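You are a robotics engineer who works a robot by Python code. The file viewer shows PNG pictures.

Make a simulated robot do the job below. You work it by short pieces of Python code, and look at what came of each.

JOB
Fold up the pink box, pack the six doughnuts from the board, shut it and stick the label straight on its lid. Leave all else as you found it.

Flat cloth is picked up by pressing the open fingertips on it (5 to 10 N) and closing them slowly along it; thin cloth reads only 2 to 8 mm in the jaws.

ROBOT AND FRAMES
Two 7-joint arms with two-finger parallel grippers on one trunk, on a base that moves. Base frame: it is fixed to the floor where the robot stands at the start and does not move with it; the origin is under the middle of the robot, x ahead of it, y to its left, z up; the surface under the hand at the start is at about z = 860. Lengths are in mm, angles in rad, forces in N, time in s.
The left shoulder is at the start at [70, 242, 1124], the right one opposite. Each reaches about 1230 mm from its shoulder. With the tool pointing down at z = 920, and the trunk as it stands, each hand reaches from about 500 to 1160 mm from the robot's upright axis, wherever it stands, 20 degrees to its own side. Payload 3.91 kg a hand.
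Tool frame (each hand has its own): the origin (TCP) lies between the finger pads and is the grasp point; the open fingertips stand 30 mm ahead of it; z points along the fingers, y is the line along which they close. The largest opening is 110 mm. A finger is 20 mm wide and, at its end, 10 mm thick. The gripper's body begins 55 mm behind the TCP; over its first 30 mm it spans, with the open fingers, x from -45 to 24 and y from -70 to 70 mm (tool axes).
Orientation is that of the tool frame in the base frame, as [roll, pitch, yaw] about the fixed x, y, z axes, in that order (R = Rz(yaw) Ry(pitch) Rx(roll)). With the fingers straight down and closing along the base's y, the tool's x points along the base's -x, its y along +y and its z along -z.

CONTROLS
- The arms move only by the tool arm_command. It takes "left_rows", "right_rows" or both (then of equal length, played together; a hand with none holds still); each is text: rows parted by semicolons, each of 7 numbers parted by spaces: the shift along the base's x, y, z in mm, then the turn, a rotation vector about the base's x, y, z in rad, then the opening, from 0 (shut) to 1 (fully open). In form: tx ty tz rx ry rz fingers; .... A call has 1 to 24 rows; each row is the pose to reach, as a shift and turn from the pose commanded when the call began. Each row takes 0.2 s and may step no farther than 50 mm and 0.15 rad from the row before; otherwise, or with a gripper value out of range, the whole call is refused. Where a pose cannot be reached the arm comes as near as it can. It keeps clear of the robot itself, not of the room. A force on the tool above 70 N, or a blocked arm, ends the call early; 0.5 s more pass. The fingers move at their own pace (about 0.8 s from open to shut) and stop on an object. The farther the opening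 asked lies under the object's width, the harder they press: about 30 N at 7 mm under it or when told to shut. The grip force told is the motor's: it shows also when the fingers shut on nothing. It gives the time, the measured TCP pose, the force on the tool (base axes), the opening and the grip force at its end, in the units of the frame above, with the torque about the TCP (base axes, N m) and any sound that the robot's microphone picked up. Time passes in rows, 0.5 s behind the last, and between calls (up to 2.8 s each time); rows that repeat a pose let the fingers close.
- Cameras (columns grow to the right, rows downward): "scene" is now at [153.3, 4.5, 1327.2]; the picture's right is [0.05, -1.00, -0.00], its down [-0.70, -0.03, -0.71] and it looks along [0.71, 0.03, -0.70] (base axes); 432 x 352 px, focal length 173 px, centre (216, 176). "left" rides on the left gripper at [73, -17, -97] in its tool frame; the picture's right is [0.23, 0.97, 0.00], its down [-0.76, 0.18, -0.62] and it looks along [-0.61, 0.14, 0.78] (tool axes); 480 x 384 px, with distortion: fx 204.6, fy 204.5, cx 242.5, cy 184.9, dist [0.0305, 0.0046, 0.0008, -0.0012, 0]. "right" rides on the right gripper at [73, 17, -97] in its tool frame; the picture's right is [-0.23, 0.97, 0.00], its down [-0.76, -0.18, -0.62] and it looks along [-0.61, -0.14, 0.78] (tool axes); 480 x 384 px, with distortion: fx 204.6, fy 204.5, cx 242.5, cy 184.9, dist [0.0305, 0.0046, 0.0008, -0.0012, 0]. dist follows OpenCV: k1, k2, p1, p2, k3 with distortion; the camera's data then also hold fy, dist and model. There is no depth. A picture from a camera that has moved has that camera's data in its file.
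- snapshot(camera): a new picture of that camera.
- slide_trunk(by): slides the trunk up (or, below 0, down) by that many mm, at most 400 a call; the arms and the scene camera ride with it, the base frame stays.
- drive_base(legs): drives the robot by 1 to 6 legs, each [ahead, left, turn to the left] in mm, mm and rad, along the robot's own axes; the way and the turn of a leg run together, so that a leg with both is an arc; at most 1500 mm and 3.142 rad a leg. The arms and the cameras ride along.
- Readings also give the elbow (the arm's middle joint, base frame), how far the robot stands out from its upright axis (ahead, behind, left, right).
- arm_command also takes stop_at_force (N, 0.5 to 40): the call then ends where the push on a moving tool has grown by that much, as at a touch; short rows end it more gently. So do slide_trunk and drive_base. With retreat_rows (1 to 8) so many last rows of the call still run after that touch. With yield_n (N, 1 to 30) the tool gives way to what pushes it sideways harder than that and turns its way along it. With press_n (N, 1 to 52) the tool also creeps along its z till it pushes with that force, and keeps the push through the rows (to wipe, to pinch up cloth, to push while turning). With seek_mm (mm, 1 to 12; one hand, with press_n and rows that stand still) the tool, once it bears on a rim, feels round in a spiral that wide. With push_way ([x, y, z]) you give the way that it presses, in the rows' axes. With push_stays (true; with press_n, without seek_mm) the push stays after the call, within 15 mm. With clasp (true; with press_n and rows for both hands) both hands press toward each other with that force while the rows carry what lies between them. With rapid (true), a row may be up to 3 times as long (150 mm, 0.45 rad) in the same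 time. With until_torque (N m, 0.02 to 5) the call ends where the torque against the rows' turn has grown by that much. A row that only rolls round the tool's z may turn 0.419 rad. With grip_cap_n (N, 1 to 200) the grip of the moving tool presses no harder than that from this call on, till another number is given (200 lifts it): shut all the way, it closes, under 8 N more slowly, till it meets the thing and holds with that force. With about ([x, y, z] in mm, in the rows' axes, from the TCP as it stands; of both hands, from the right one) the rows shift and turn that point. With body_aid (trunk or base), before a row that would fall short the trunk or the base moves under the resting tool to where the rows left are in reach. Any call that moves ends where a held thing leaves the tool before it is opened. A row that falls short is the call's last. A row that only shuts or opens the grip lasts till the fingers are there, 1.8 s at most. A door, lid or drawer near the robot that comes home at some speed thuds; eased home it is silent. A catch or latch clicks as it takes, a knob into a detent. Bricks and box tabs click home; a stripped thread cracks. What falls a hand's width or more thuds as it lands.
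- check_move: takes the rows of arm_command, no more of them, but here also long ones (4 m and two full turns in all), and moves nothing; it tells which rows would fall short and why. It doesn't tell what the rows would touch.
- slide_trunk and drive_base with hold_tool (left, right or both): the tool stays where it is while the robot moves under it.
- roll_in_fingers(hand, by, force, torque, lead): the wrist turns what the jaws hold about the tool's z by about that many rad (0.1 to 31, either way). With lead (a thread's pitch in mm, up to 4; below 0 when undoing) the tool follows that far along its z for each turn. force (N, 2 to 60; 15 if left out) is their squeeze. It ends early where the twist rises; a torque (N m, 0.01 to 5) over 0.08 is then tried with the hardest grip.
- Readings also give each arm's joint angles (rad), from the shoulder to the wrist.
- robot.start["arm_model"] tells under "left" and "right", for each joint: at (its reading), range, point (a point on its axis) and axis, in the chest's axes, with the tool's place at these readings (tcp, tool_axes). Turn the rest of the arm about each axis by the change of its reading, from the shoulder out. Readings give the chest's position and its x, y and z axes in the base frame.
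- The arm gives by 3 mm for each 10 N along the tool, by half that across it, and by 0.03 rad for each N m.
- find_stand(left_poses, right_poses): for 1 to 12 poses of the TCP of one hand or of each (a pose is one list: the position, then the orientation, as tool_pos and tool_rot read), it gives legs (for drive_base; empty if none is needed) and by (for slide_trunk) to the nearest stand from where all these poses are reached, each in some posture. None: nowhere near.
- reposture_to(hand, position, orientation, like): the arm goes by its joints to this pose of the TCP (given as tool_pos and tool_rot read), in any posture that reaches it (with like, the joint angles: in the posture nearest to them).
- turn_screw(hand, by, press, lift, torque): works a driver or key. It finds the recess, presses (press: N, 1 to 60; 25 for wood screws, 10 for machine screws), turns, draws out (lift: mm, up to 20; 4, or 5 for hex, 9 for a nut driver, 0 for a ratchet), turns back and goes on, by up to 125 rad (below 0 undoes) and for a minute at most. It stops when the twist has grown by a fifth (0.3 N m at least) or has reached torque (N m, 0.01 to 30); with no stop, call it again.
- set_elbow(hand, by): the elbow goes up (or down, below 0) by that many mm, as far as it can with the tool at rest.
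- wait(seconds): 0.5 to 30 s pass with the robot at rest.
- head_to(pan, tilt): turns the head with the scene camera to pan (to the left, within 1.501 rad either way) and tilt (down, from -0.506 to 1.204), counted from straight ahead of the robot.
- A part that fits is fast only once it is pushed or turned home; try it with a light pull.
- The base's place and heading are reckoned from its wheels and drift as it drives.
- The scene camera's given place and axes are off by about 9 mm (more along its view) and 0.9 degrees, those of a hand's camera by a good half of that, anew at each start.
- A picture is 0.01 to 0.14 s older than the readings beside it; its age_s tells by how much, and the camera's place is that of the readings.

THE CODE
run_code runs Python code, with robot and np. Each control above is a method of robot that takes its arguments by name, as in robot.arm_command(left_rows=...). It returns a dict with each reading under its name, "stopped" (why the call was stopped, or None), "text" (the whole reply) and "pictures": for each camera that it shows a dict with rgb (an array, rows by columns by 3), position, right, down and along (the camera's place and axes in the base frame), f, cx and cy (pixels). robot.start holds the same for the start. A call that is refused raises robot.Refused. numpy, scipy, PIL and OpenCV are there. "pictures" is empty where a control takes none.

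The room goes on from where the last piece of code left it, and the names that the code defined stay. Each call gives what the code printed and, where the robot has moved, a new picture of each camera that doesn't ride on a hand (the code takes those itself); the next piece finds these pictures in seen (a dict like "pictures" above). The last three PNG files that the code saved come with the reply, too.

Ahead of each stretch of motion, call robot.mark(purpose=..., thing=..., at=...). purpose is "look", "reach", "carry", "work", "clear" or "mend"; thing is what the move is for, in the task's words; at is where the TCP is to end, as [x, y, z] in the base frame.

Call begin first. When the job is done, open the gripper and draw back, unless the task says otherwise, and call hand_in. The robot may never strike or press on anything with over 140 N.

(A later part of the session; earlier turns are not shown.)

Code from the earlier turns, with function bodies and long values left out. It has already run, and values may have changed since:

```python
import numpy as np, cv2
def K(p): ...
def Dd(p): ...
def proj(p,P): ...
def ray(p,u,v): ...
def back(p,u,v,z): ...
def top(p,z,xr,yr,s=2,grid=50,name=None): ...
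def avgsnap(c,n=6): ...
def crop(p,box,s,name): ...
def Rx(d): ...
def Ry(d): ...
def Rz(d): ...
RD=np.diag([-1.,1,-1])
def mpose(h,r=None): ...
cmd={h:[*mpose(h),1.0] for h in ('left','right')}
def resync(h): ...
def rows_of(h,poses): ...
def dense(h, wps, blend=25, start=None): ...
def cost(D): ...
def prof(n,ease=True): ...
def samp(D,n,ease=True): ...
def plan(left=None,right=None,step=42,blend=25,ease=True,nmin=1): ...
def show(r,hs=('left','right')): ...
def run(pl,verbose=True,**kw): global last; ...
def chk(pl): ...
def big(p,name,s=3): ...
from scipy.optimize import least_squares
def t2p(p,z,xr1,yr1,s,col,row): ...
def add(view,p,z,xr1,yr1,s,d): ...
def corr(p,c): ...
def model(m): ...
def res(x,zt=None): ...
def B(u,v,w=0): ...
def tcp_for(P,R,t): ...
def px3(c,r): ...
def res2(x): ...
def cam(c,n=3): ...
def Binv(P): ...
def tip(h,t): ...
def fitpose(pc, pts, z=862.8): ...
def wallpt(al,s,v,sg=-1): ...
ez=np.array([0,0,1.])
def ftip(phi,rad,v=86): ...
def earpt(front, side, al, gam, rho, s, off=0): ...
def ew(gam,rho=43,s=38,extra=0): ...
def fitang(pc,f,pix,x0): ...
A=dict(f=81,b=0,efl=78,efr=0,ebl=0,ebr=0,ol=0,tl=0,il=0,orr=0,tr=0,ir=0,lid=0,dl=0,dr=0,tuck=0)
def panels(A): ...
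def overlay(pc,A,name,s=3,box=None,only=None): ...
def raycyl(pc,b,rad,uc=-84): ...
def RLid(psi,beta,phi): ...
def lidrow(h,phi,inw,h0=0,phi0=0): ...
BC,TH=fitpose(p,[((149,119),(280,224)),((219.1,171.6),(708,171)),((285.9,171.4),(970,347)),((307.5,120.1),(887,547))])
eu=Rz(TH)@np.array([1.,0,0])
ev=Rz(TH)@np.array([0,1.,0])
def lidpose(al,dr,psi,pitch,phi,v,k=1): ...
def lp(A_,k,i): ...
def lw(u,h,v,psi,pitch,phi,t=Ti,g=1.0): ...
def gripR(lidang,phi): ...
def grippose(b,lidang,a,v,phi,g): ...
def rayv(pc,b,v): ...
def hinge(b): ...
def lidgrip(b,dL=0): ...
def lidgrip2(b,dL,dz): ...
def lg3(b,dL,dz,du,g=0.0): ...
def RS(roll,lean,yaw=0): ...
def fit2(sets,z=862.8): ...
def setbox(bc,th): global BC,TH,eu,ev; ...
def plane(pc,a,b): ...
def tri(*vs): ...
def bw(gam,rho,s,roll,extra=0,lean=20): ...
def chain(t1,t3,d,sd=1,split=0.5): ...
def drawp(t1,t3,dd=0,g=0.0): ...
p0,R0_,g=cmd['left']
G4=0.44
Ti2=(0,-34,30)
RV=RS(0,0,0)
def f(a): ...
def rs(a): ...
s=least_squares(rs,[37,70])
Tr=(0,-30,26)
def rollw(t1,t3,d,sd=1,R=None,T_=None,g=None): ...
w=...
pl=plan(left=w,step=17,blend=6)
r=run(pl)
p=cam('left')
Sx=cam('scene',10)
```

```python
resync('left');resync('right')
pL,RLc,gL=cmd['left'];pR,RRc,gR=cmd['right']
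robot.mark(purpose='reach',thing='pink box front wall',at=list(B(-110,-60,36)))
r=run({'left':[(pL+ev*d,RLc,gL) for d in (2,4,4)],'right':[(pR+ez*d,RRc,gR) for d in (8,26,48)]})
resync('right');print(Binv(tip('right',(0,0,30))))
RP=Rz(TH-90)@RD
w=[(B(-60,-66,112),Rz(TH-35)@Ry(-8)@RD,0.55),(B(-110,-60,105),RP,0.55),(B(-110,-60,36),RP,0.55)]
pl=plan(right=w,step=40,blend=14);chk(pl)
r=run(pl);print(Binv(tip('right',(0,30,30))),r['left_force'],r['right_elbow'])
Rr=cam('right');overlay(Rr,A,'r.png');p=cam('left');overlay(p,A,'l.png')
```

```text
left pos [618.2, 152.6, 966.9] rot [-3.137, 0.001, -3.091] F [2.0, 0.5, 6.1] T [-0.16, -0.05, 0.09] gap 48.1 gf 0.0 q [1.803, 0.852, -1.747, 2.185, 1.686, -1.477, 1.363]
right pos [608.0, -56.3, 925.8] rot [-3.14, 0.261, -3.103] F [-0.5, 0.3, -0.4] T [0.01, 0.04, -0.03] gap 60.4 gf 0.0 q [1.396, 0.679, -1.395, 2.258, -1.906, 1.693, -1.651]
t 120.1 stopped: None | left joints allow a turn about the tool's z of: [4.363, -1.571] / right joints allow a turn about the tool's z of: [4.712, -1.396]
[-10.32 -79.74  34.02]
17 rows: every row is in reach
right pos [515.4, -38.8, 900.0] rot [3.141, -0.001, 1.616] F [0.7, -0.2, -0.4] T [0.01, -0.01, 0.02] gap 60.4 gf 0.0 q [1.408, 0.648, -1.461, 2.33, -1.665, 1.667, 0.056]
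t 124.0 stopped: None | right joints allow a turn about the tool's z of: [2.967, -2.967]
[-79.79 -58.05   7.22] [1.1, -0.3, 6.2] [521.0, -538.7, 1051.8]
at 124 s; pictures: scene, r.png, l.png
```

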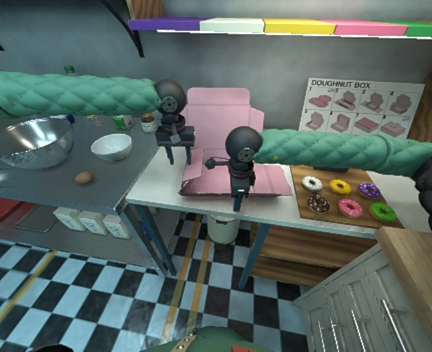

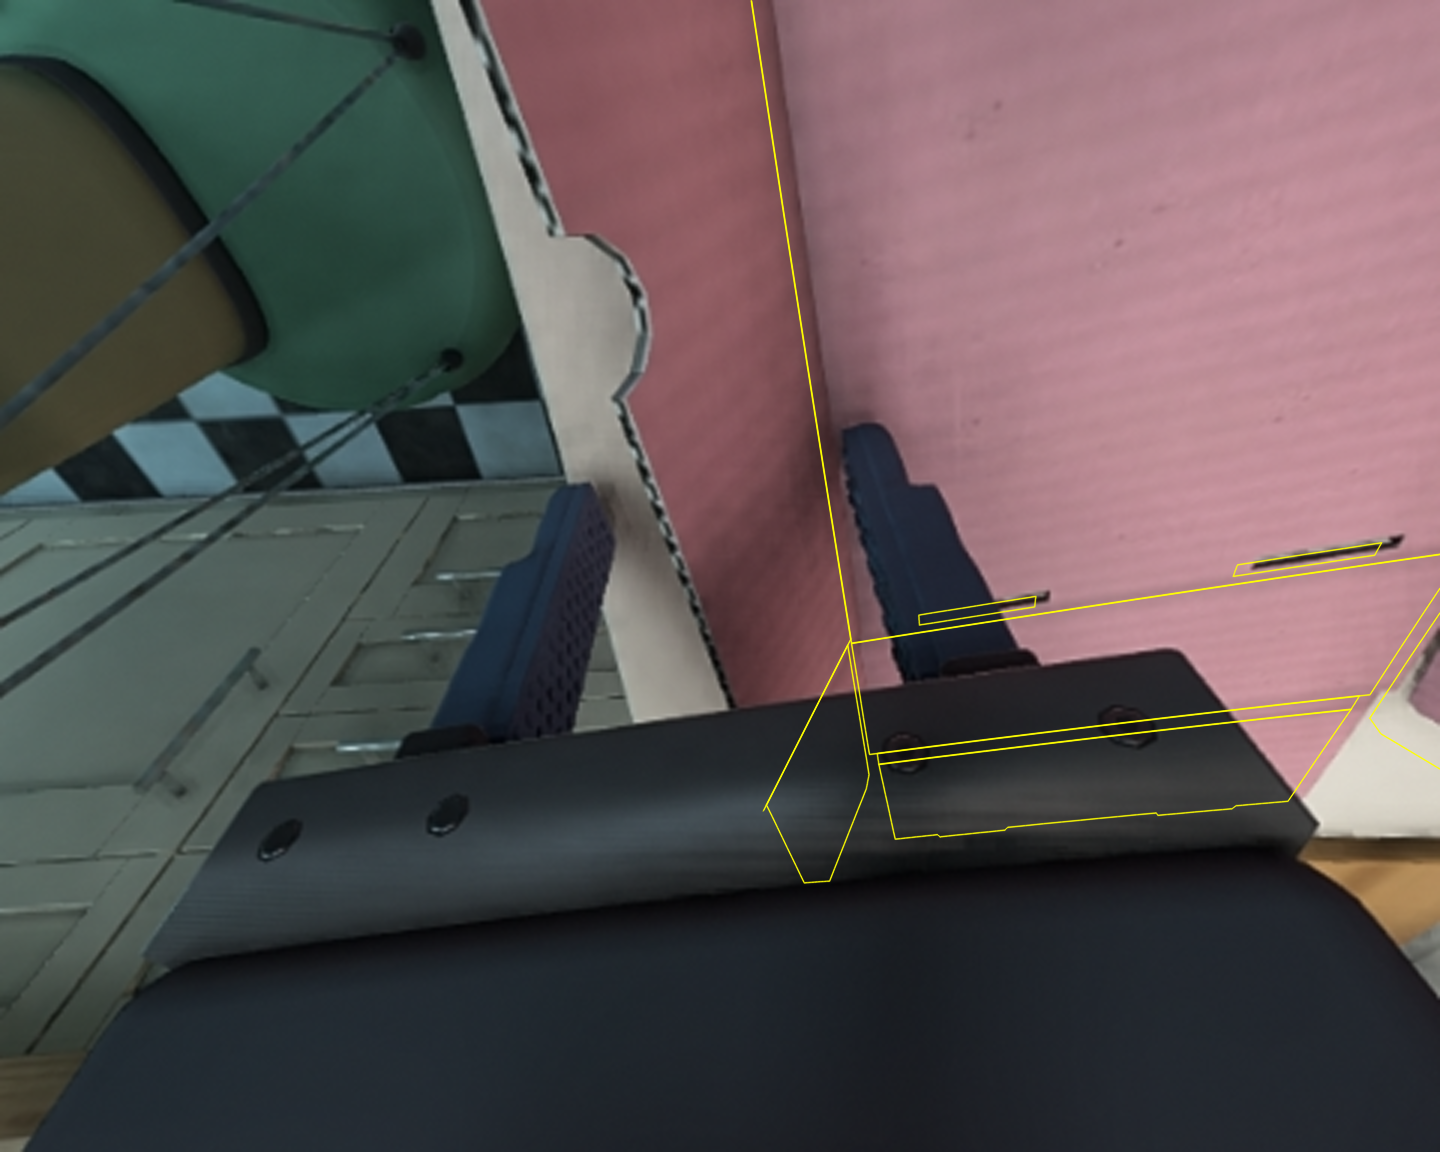

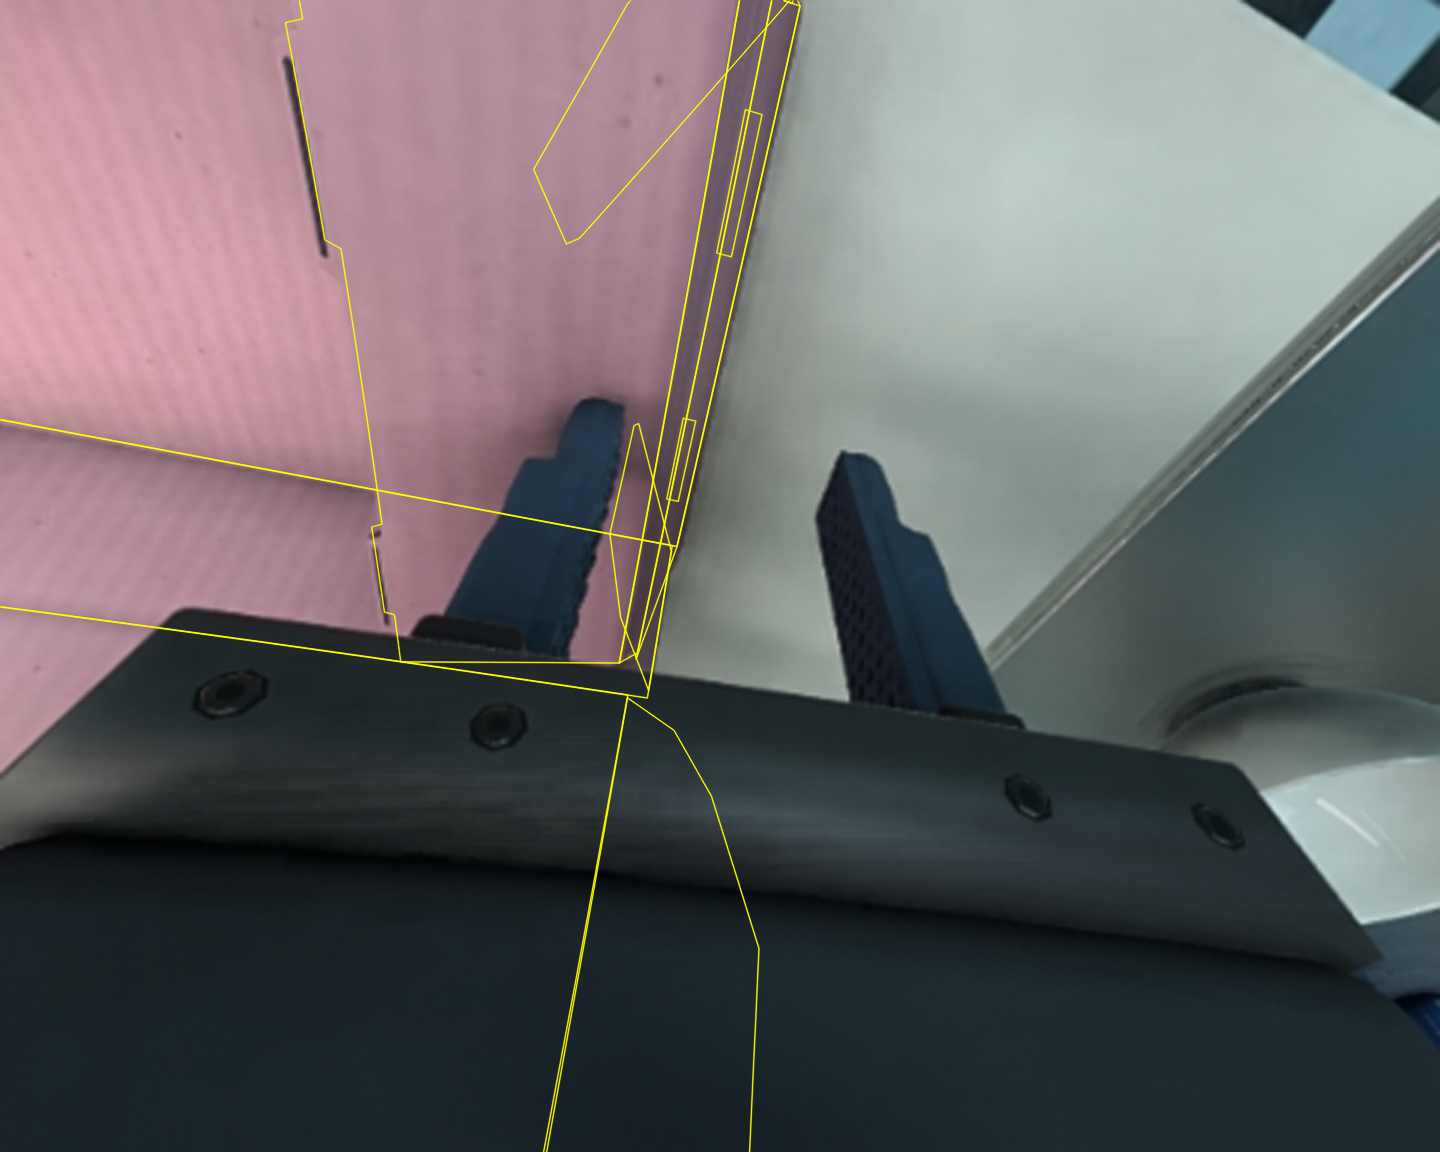

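```python
for b in [(1254,563),(1400,540),(1048,596),(772,0),(800,200),(833,400)]: print(b,Binv(back(Rr,*px3(*b),862.8)))
resync('right');p0,R0_,g=cmd['right']
robot.mark(purpose='work',thing='pink box front wall (hold upright)',at=list(B(-81,-58,30)))
r=run({'right':[(p0+eu*2.5-ez*d,R0_,g) for d in (2,4.5,6.5,8,9.5,11)]},stop_at_force=3)
print(Binv(tip('right',(0,30,30))))
resync('right');p0,R0_,g=cmd['right']
ps=[(p0+eu*(0.55-gg)*55*0.96-ez*1.5,R0_,gg) for gg in (0.5,0.42,0.33,0.24,0.15,0.08)]
ps+=[(p0+eu*27.5-ez*2,R0_,0.0),(p0+eu*27.5-ez*5,R0_,0.0)]
r=run({'right':ps});print(Binv(mpose('right')[0]),r['left_force'])
Rr=cam('right');A.update(f=90);overlay(Rr,A,'r.png');p=cam('left');overlay(p,A,'l.png');Sx=cam('scene',6);overlay(Sx,A,'s.png',12,(160,125,260,205))
```

```text
(1254, 563) [  31.71 -120.47    0.  ]
(1400, 540) [  66.45 -120.17    0.  ]
(1048, 596) [ -23.61 -120.85    0.  ]
(772, 0) [-80.58  30.02   0.  ]
(800, 200) [-80.42   0.86   0.  ]
(833, 400) [-79.18 -42.3    0.  ]
right pos [518.7, -39.5, 894.5] rot [3.141, -0.001, 1.616] F [-0.4, 0.9, 0.0] T [-0.03, -0.02, -0.02] gap 60.4 gf 0.1 q [1.401, 0.649, -1.468, 2.323, -1.679, 1.662, 0.044]
t 125.4 stopped: stopped in row 5 (right hand): the force on the tool changed by as much as was asked; the commanded pose now lies on the row's line, as far along as the tool got | right joints allow a turn about the tool's z of: [2.967, -2.967] / stopped in row 5 (right hand): the force on the tool changed by as much as was asked; the commanded pose now lies on the row's line, as far along as the tool got
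[-76.53 -58.89   1.72]
right pos [543.5, -38.6, 892.7] rot [3.135, 0.002, 1.616] F [-7.7, -4.7, 15.1] T [-0.02, -0.14, -0.01] gap 2.8 gf 6.7 q [1.401, 0.646, -1.464, 2.269, -1.684, 1.662, -0.005]
t 127.2 stopped: None | right joints allow a turn about the tool's z of: [2.967, -2.967]
[-81.73 -59.15  29.9 ] [2.4, 5.9, 3.9]
at 127 s; pictures: scene, r.png, l.png, s.png
```

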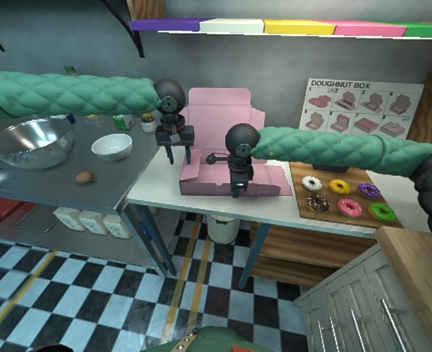

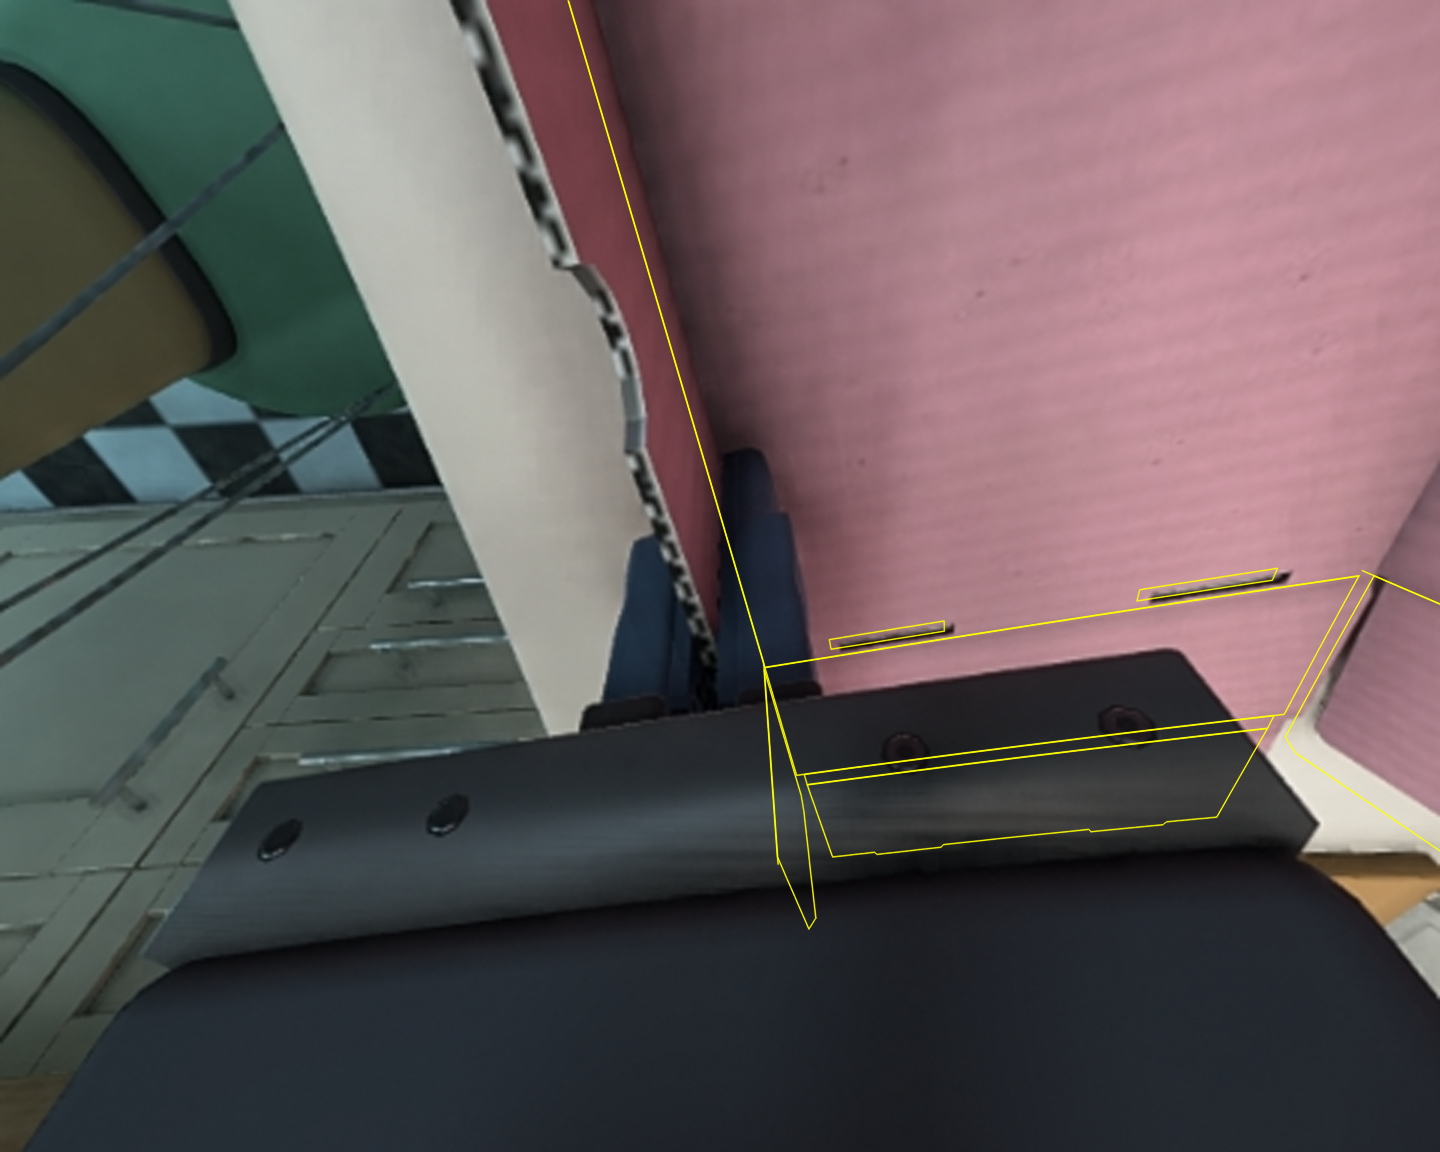

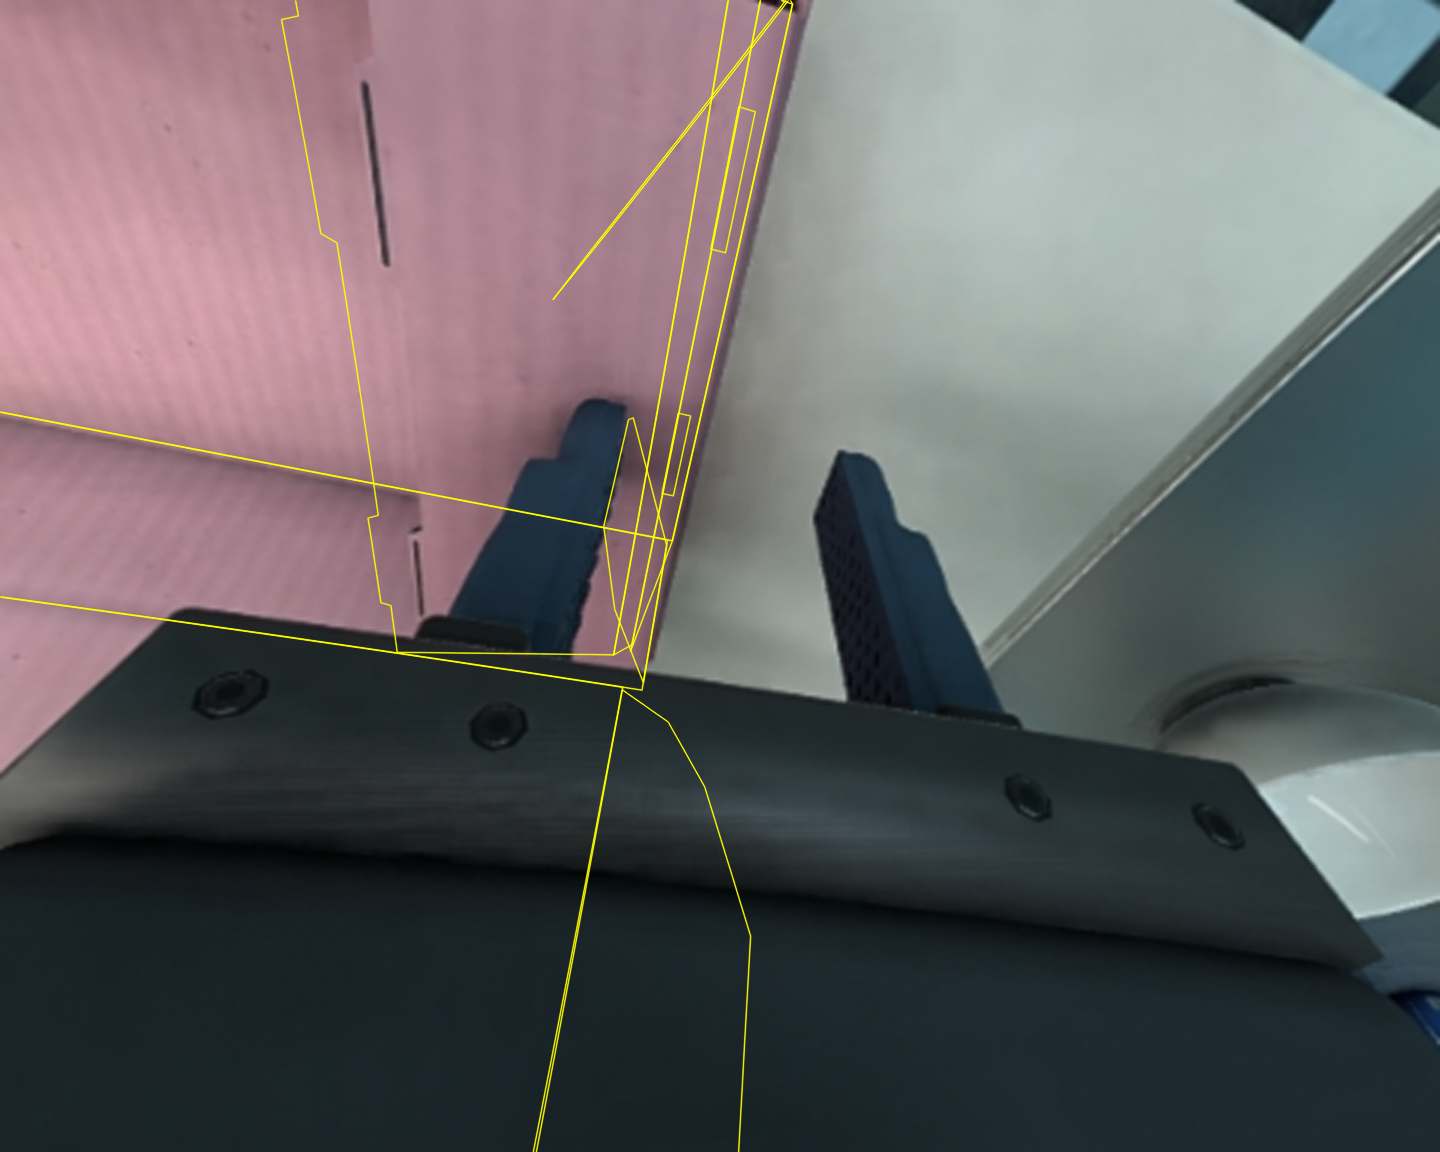

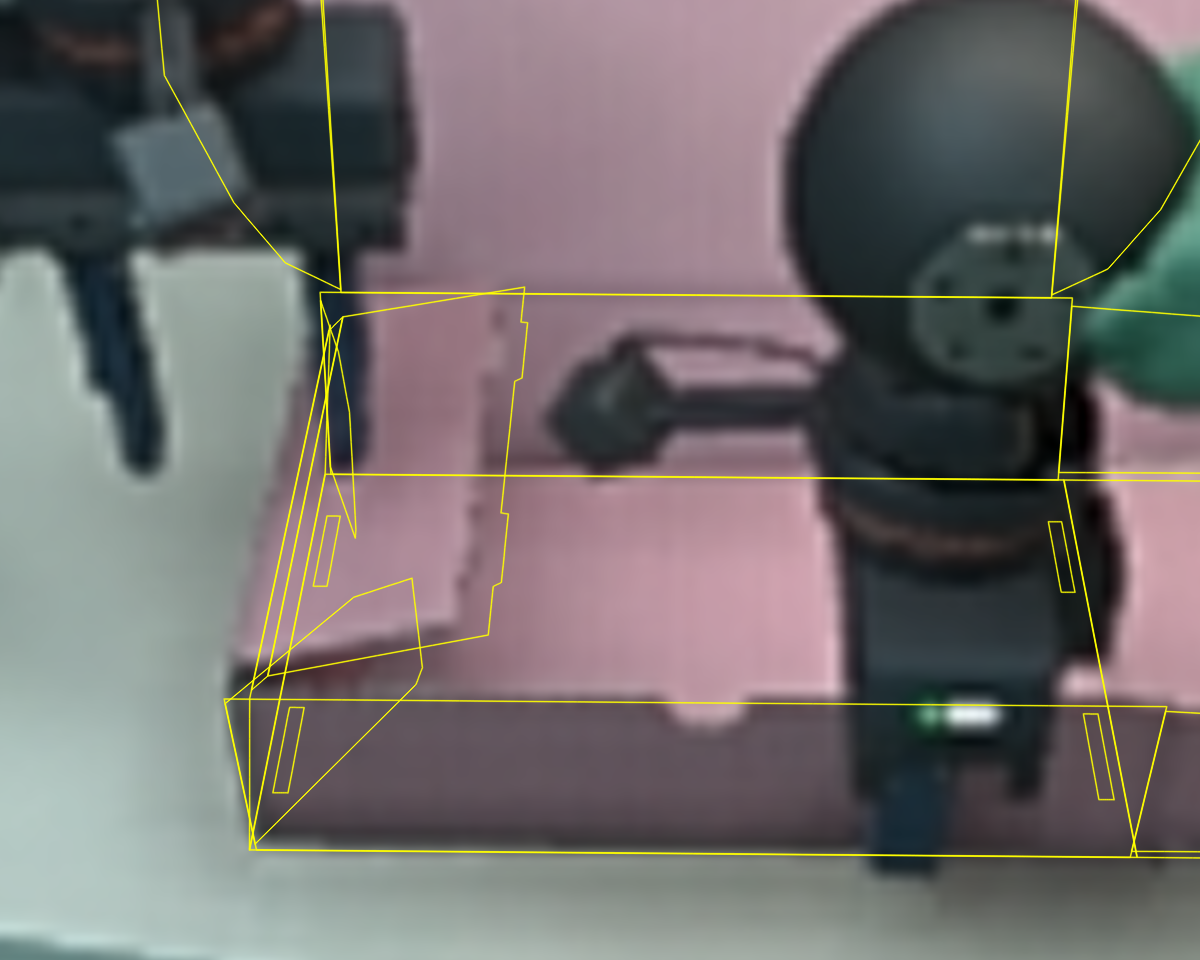

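```python
setbox(B(2.4,-0.5,0),TH+0.4)
resync('left');print(Binv(tip('left',(0,-24,30))))
RV=RS(0,0,0)
def strad(vi,vo,h,u=0,sd=1,R=None): return (B(u,sd*(vi+vo)/2,h+30),RV if R is None else R,max((vo-vi)/110,0))
ps=[strad(*a) for a in [(104,150,70),(102,146,65),(100.5,139,59),(100.5,134,53),(102,131.5,47),(104,130.5,42)]]
robot.mark(purpose='work',thing='pink box left inner wall (press down)',at=list(ps[-1][0]))
r=run({'left':ps},stop_at_force=25);print(Binv(mpose('left')[0]),r['right_force'],r['right_gripper_force'])
p=cam('left');A.update(ol=90,tl=65,il=70,efl=100,ebl=95,b=78);overlay(p,A,'l.png');Sx=cam('scene',6);overlay(Sx,A,'s.png',7,(130,75,290,205))
```

```text
[ -0.53 106.71  74.48]
left pos [619.9, 145.0, 962.1] rot [-3.133, -0.002, -3.094] F [0.7, 0.7, 2.4] T [-0.09, -0.06, -0.01] gap 33.9 gf 0.1 q [1.791, 0.836, -1.738, 2.176, 1.684, -1.475, 1.37]
t 128.7 stopped: stopped in row 4 (left hand): the force on the tool changed by as much as was asked; the commanded pose now lies on the row's line, as far along as the tool got | left joints allow a turn about the tool's z of: [4.363, -1.571] / stopped in row 4 (left hand): the force on the tool changed by as much as was asked; the commanded pose now lies on the row's line, as far along as the tool got
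[  1.07 121.43  99.3 ] [1.3, 0.9, 1.9] 6.4
at 129 s; pictures: scene, l.png, s.png
```

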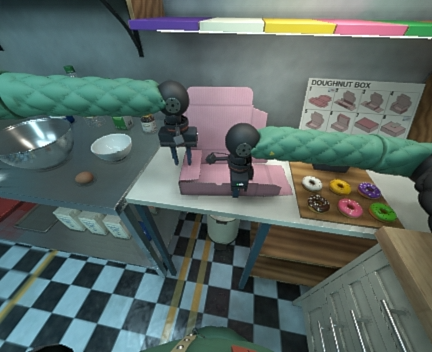

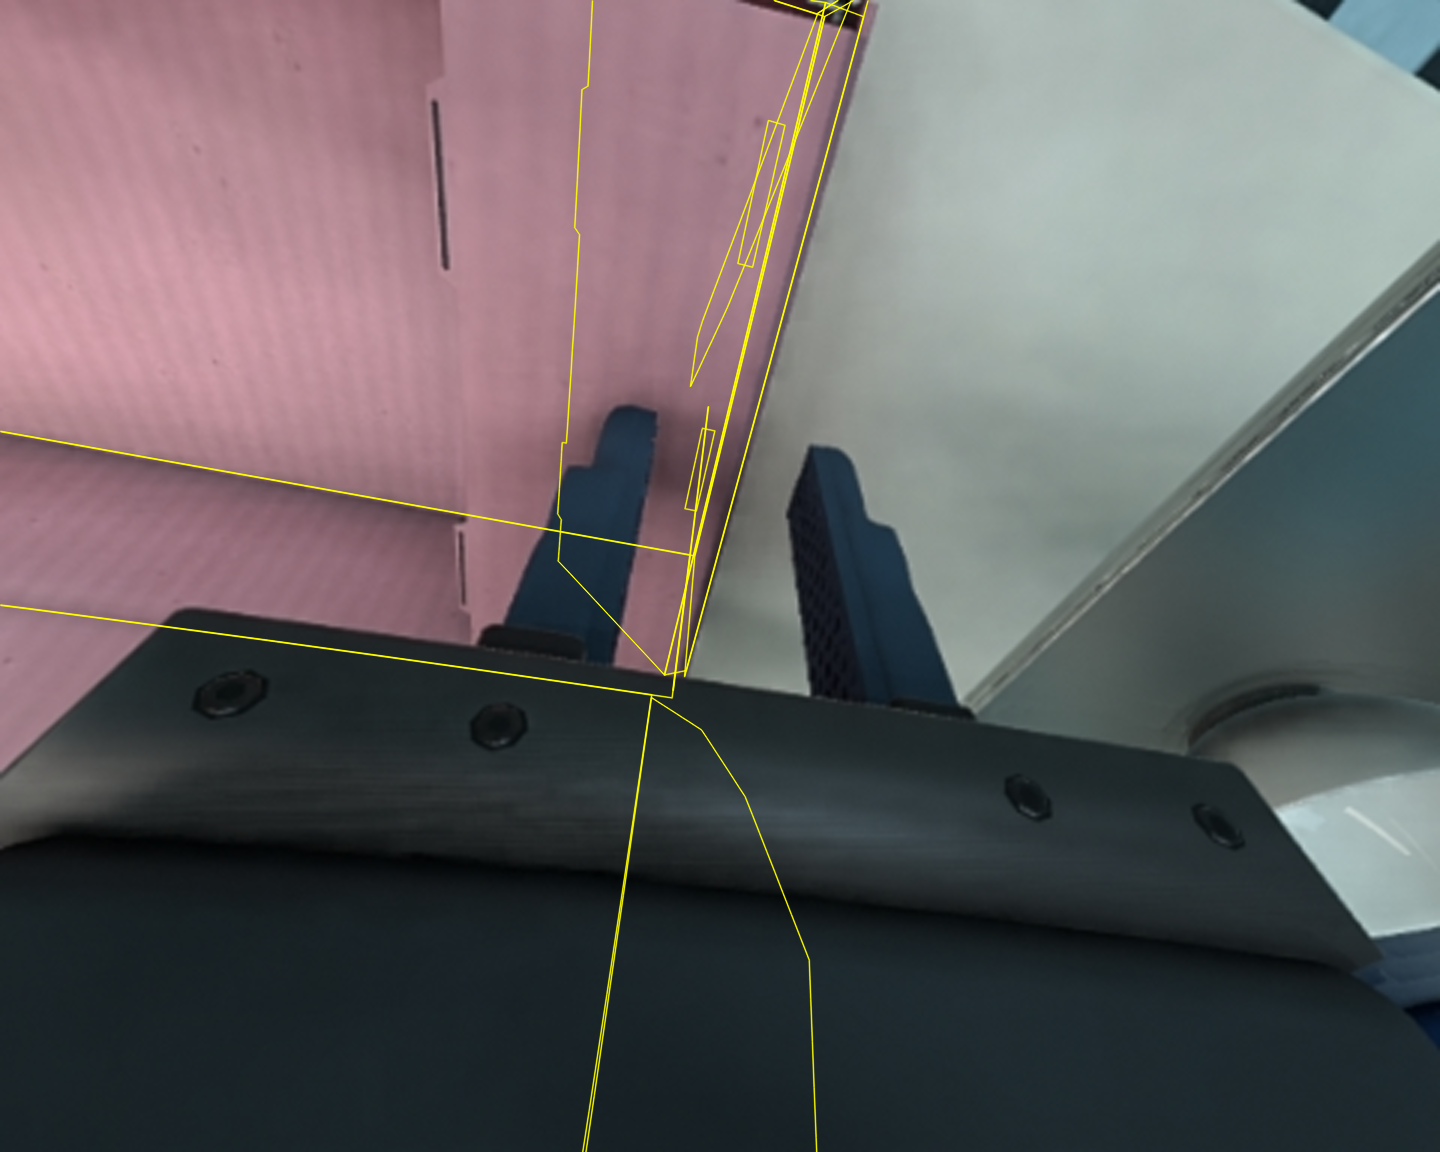

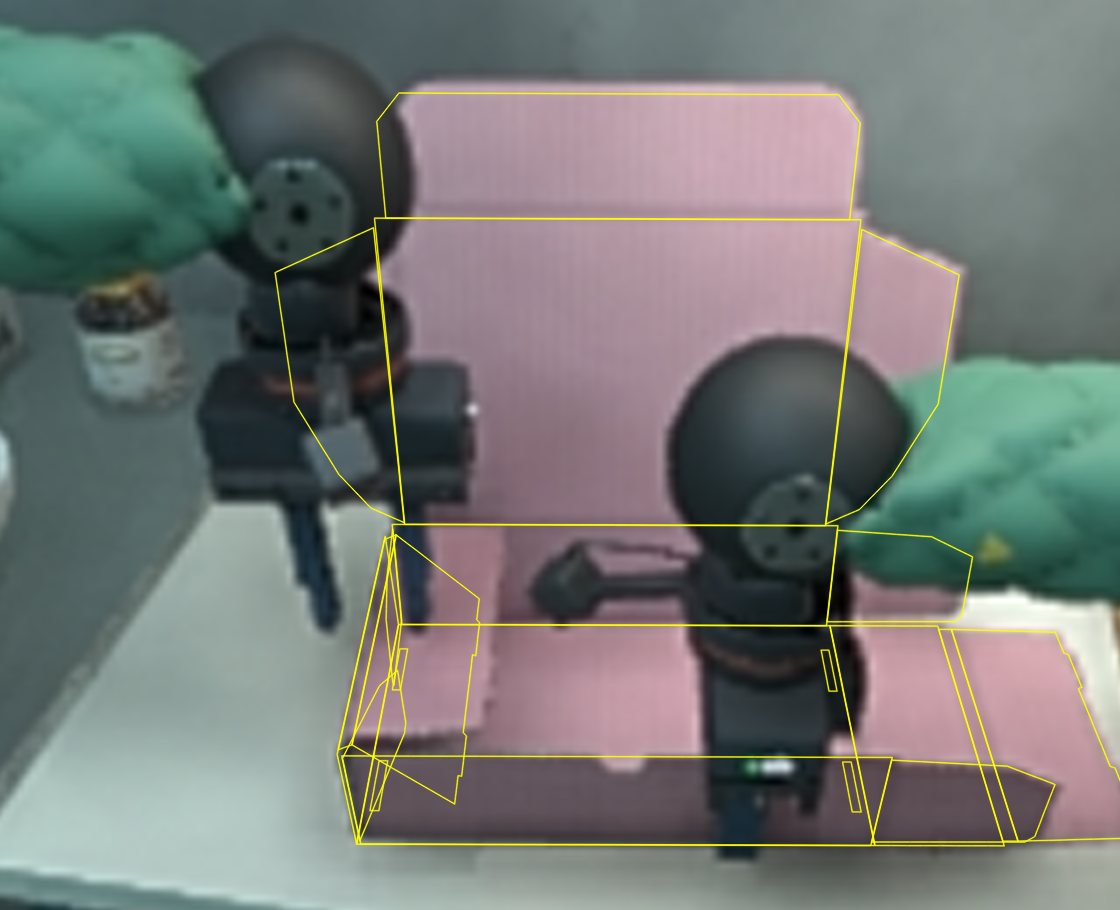

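```python
resync('left');resync('right');cmd['left'][2]=0.31
pL,RLc,gL=cmd['left'];pR,RRc,gR=cmd['right']
robot.mark(purpose='reach',thing='pink box back right ear',at=list(B(130,-230,90)))
r=run({'left':[(pL-ez*d,RLc,gL) for d in (2,4,5,5)],'right':[(pR+ez*a-eu*b,RRc,g_) for a,b,g_ in ((0,0,0),(3,2,0.15),(15,5,0.35),(40,6,0.45))]})
print(Binv(mpose('left')[0]),Binv(mpose('right')[0]))
resync('right')
TcR=(0,38,15)
def bwR(gam,rho,s,roll,extra=0,lean=20,b=74):
    g=np.radians(gam);R=RS(-roll,lean)
    return (tcp_for(B(*earpt(-1,-1,b,gam,rho,s,5*abs(np.sin(g))+10.6*abs(np.cos(g))+2+extra)),R,TcR),R,0.6)
w=[(B(-80,-75,118),Rz(TH-80)@RD,0.5),(B(0,-190,130),Rz(TH-35)@Ry(-8)@RD,0.6),(B(85,-238,122),RS(-15,18,-5),0.6),bwR(-24,72,100,15,14)]
pl=plan(right=w,step=44,blend=25);chk(pl)
r=run(pl);print(Binv(tip('right',(0,38,30))),r['right_elbow'],r['left_force'])
Rr=cam('right');A.update(b=74,ebr=-15,tl=50,il=50,f=80);overlay(Rr,A,'r.png');p=cam('left');overlay(p,A,'l.png');Sx=cam('scene',6);overlay(Sx,A,'s.png',7,(130,75,320,205))
```

```text
left pos [618.0, 146.8, 959.7] rot [-3.137, 0.0, -3.093] F [-0.8, 0.3, 8.7] T [-0.2, -0.01, -0.01] gap 33.9 gf 0.2 q [1.787, 0.838, -1.74, 2.18, 1.677, -1.477, 1.372]
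right pos [539.5, -41.9, 934.6] rot [3.133, 0.002, 1.616] F [-0.5, 0.7, 0.1] T [-0.01, -0.04, -0.01] gap 49.3 gf 0.1 q [1.447, 0.644, -1.417, 2.286, -1.613, 1.696, 0.012]
t 130.2 stopped: None | left joints allow a turn about the tool's z of: [4.363, -1.571] / right joints allow a turn about the tool's z of: [2.967, -2.967]
[ -0.73 123.32  96.9 ] [-88.7  -61.16  71.8 ]
16 rows: every row is in reach
right pos [684.6, -189.8, 985.7] rot [2.982, 0.223, 2.897] F [0.7, -0.2, -0.2] T [-0.04, -0.02, 0.01] gap 65.6 gf 0.0 q [1.484, 0.937, -1.347, 2.149, -1.737, 1.538, -1.717]
t 133.2 stopped: stopped in row 13 (right hand): the arm was blocked (forearm on something outside); the commanded pose is now the measured one | right joints allow a turn about the tool's z of: [4.712, -1.222] / the right forearm leant on something, up to 29 N / stops so far: 1 / stopped in row 13 (right hand): the arm was blocked (forearm on something outside); the commanded pose is now the measured one
[  66.01 -177.29   99.9 ] [418.7, -656.7, 1095.3] [0.3, 0.6, 4.4]
at 133 s; pictures: scene, r.png, l.png, s.png
```

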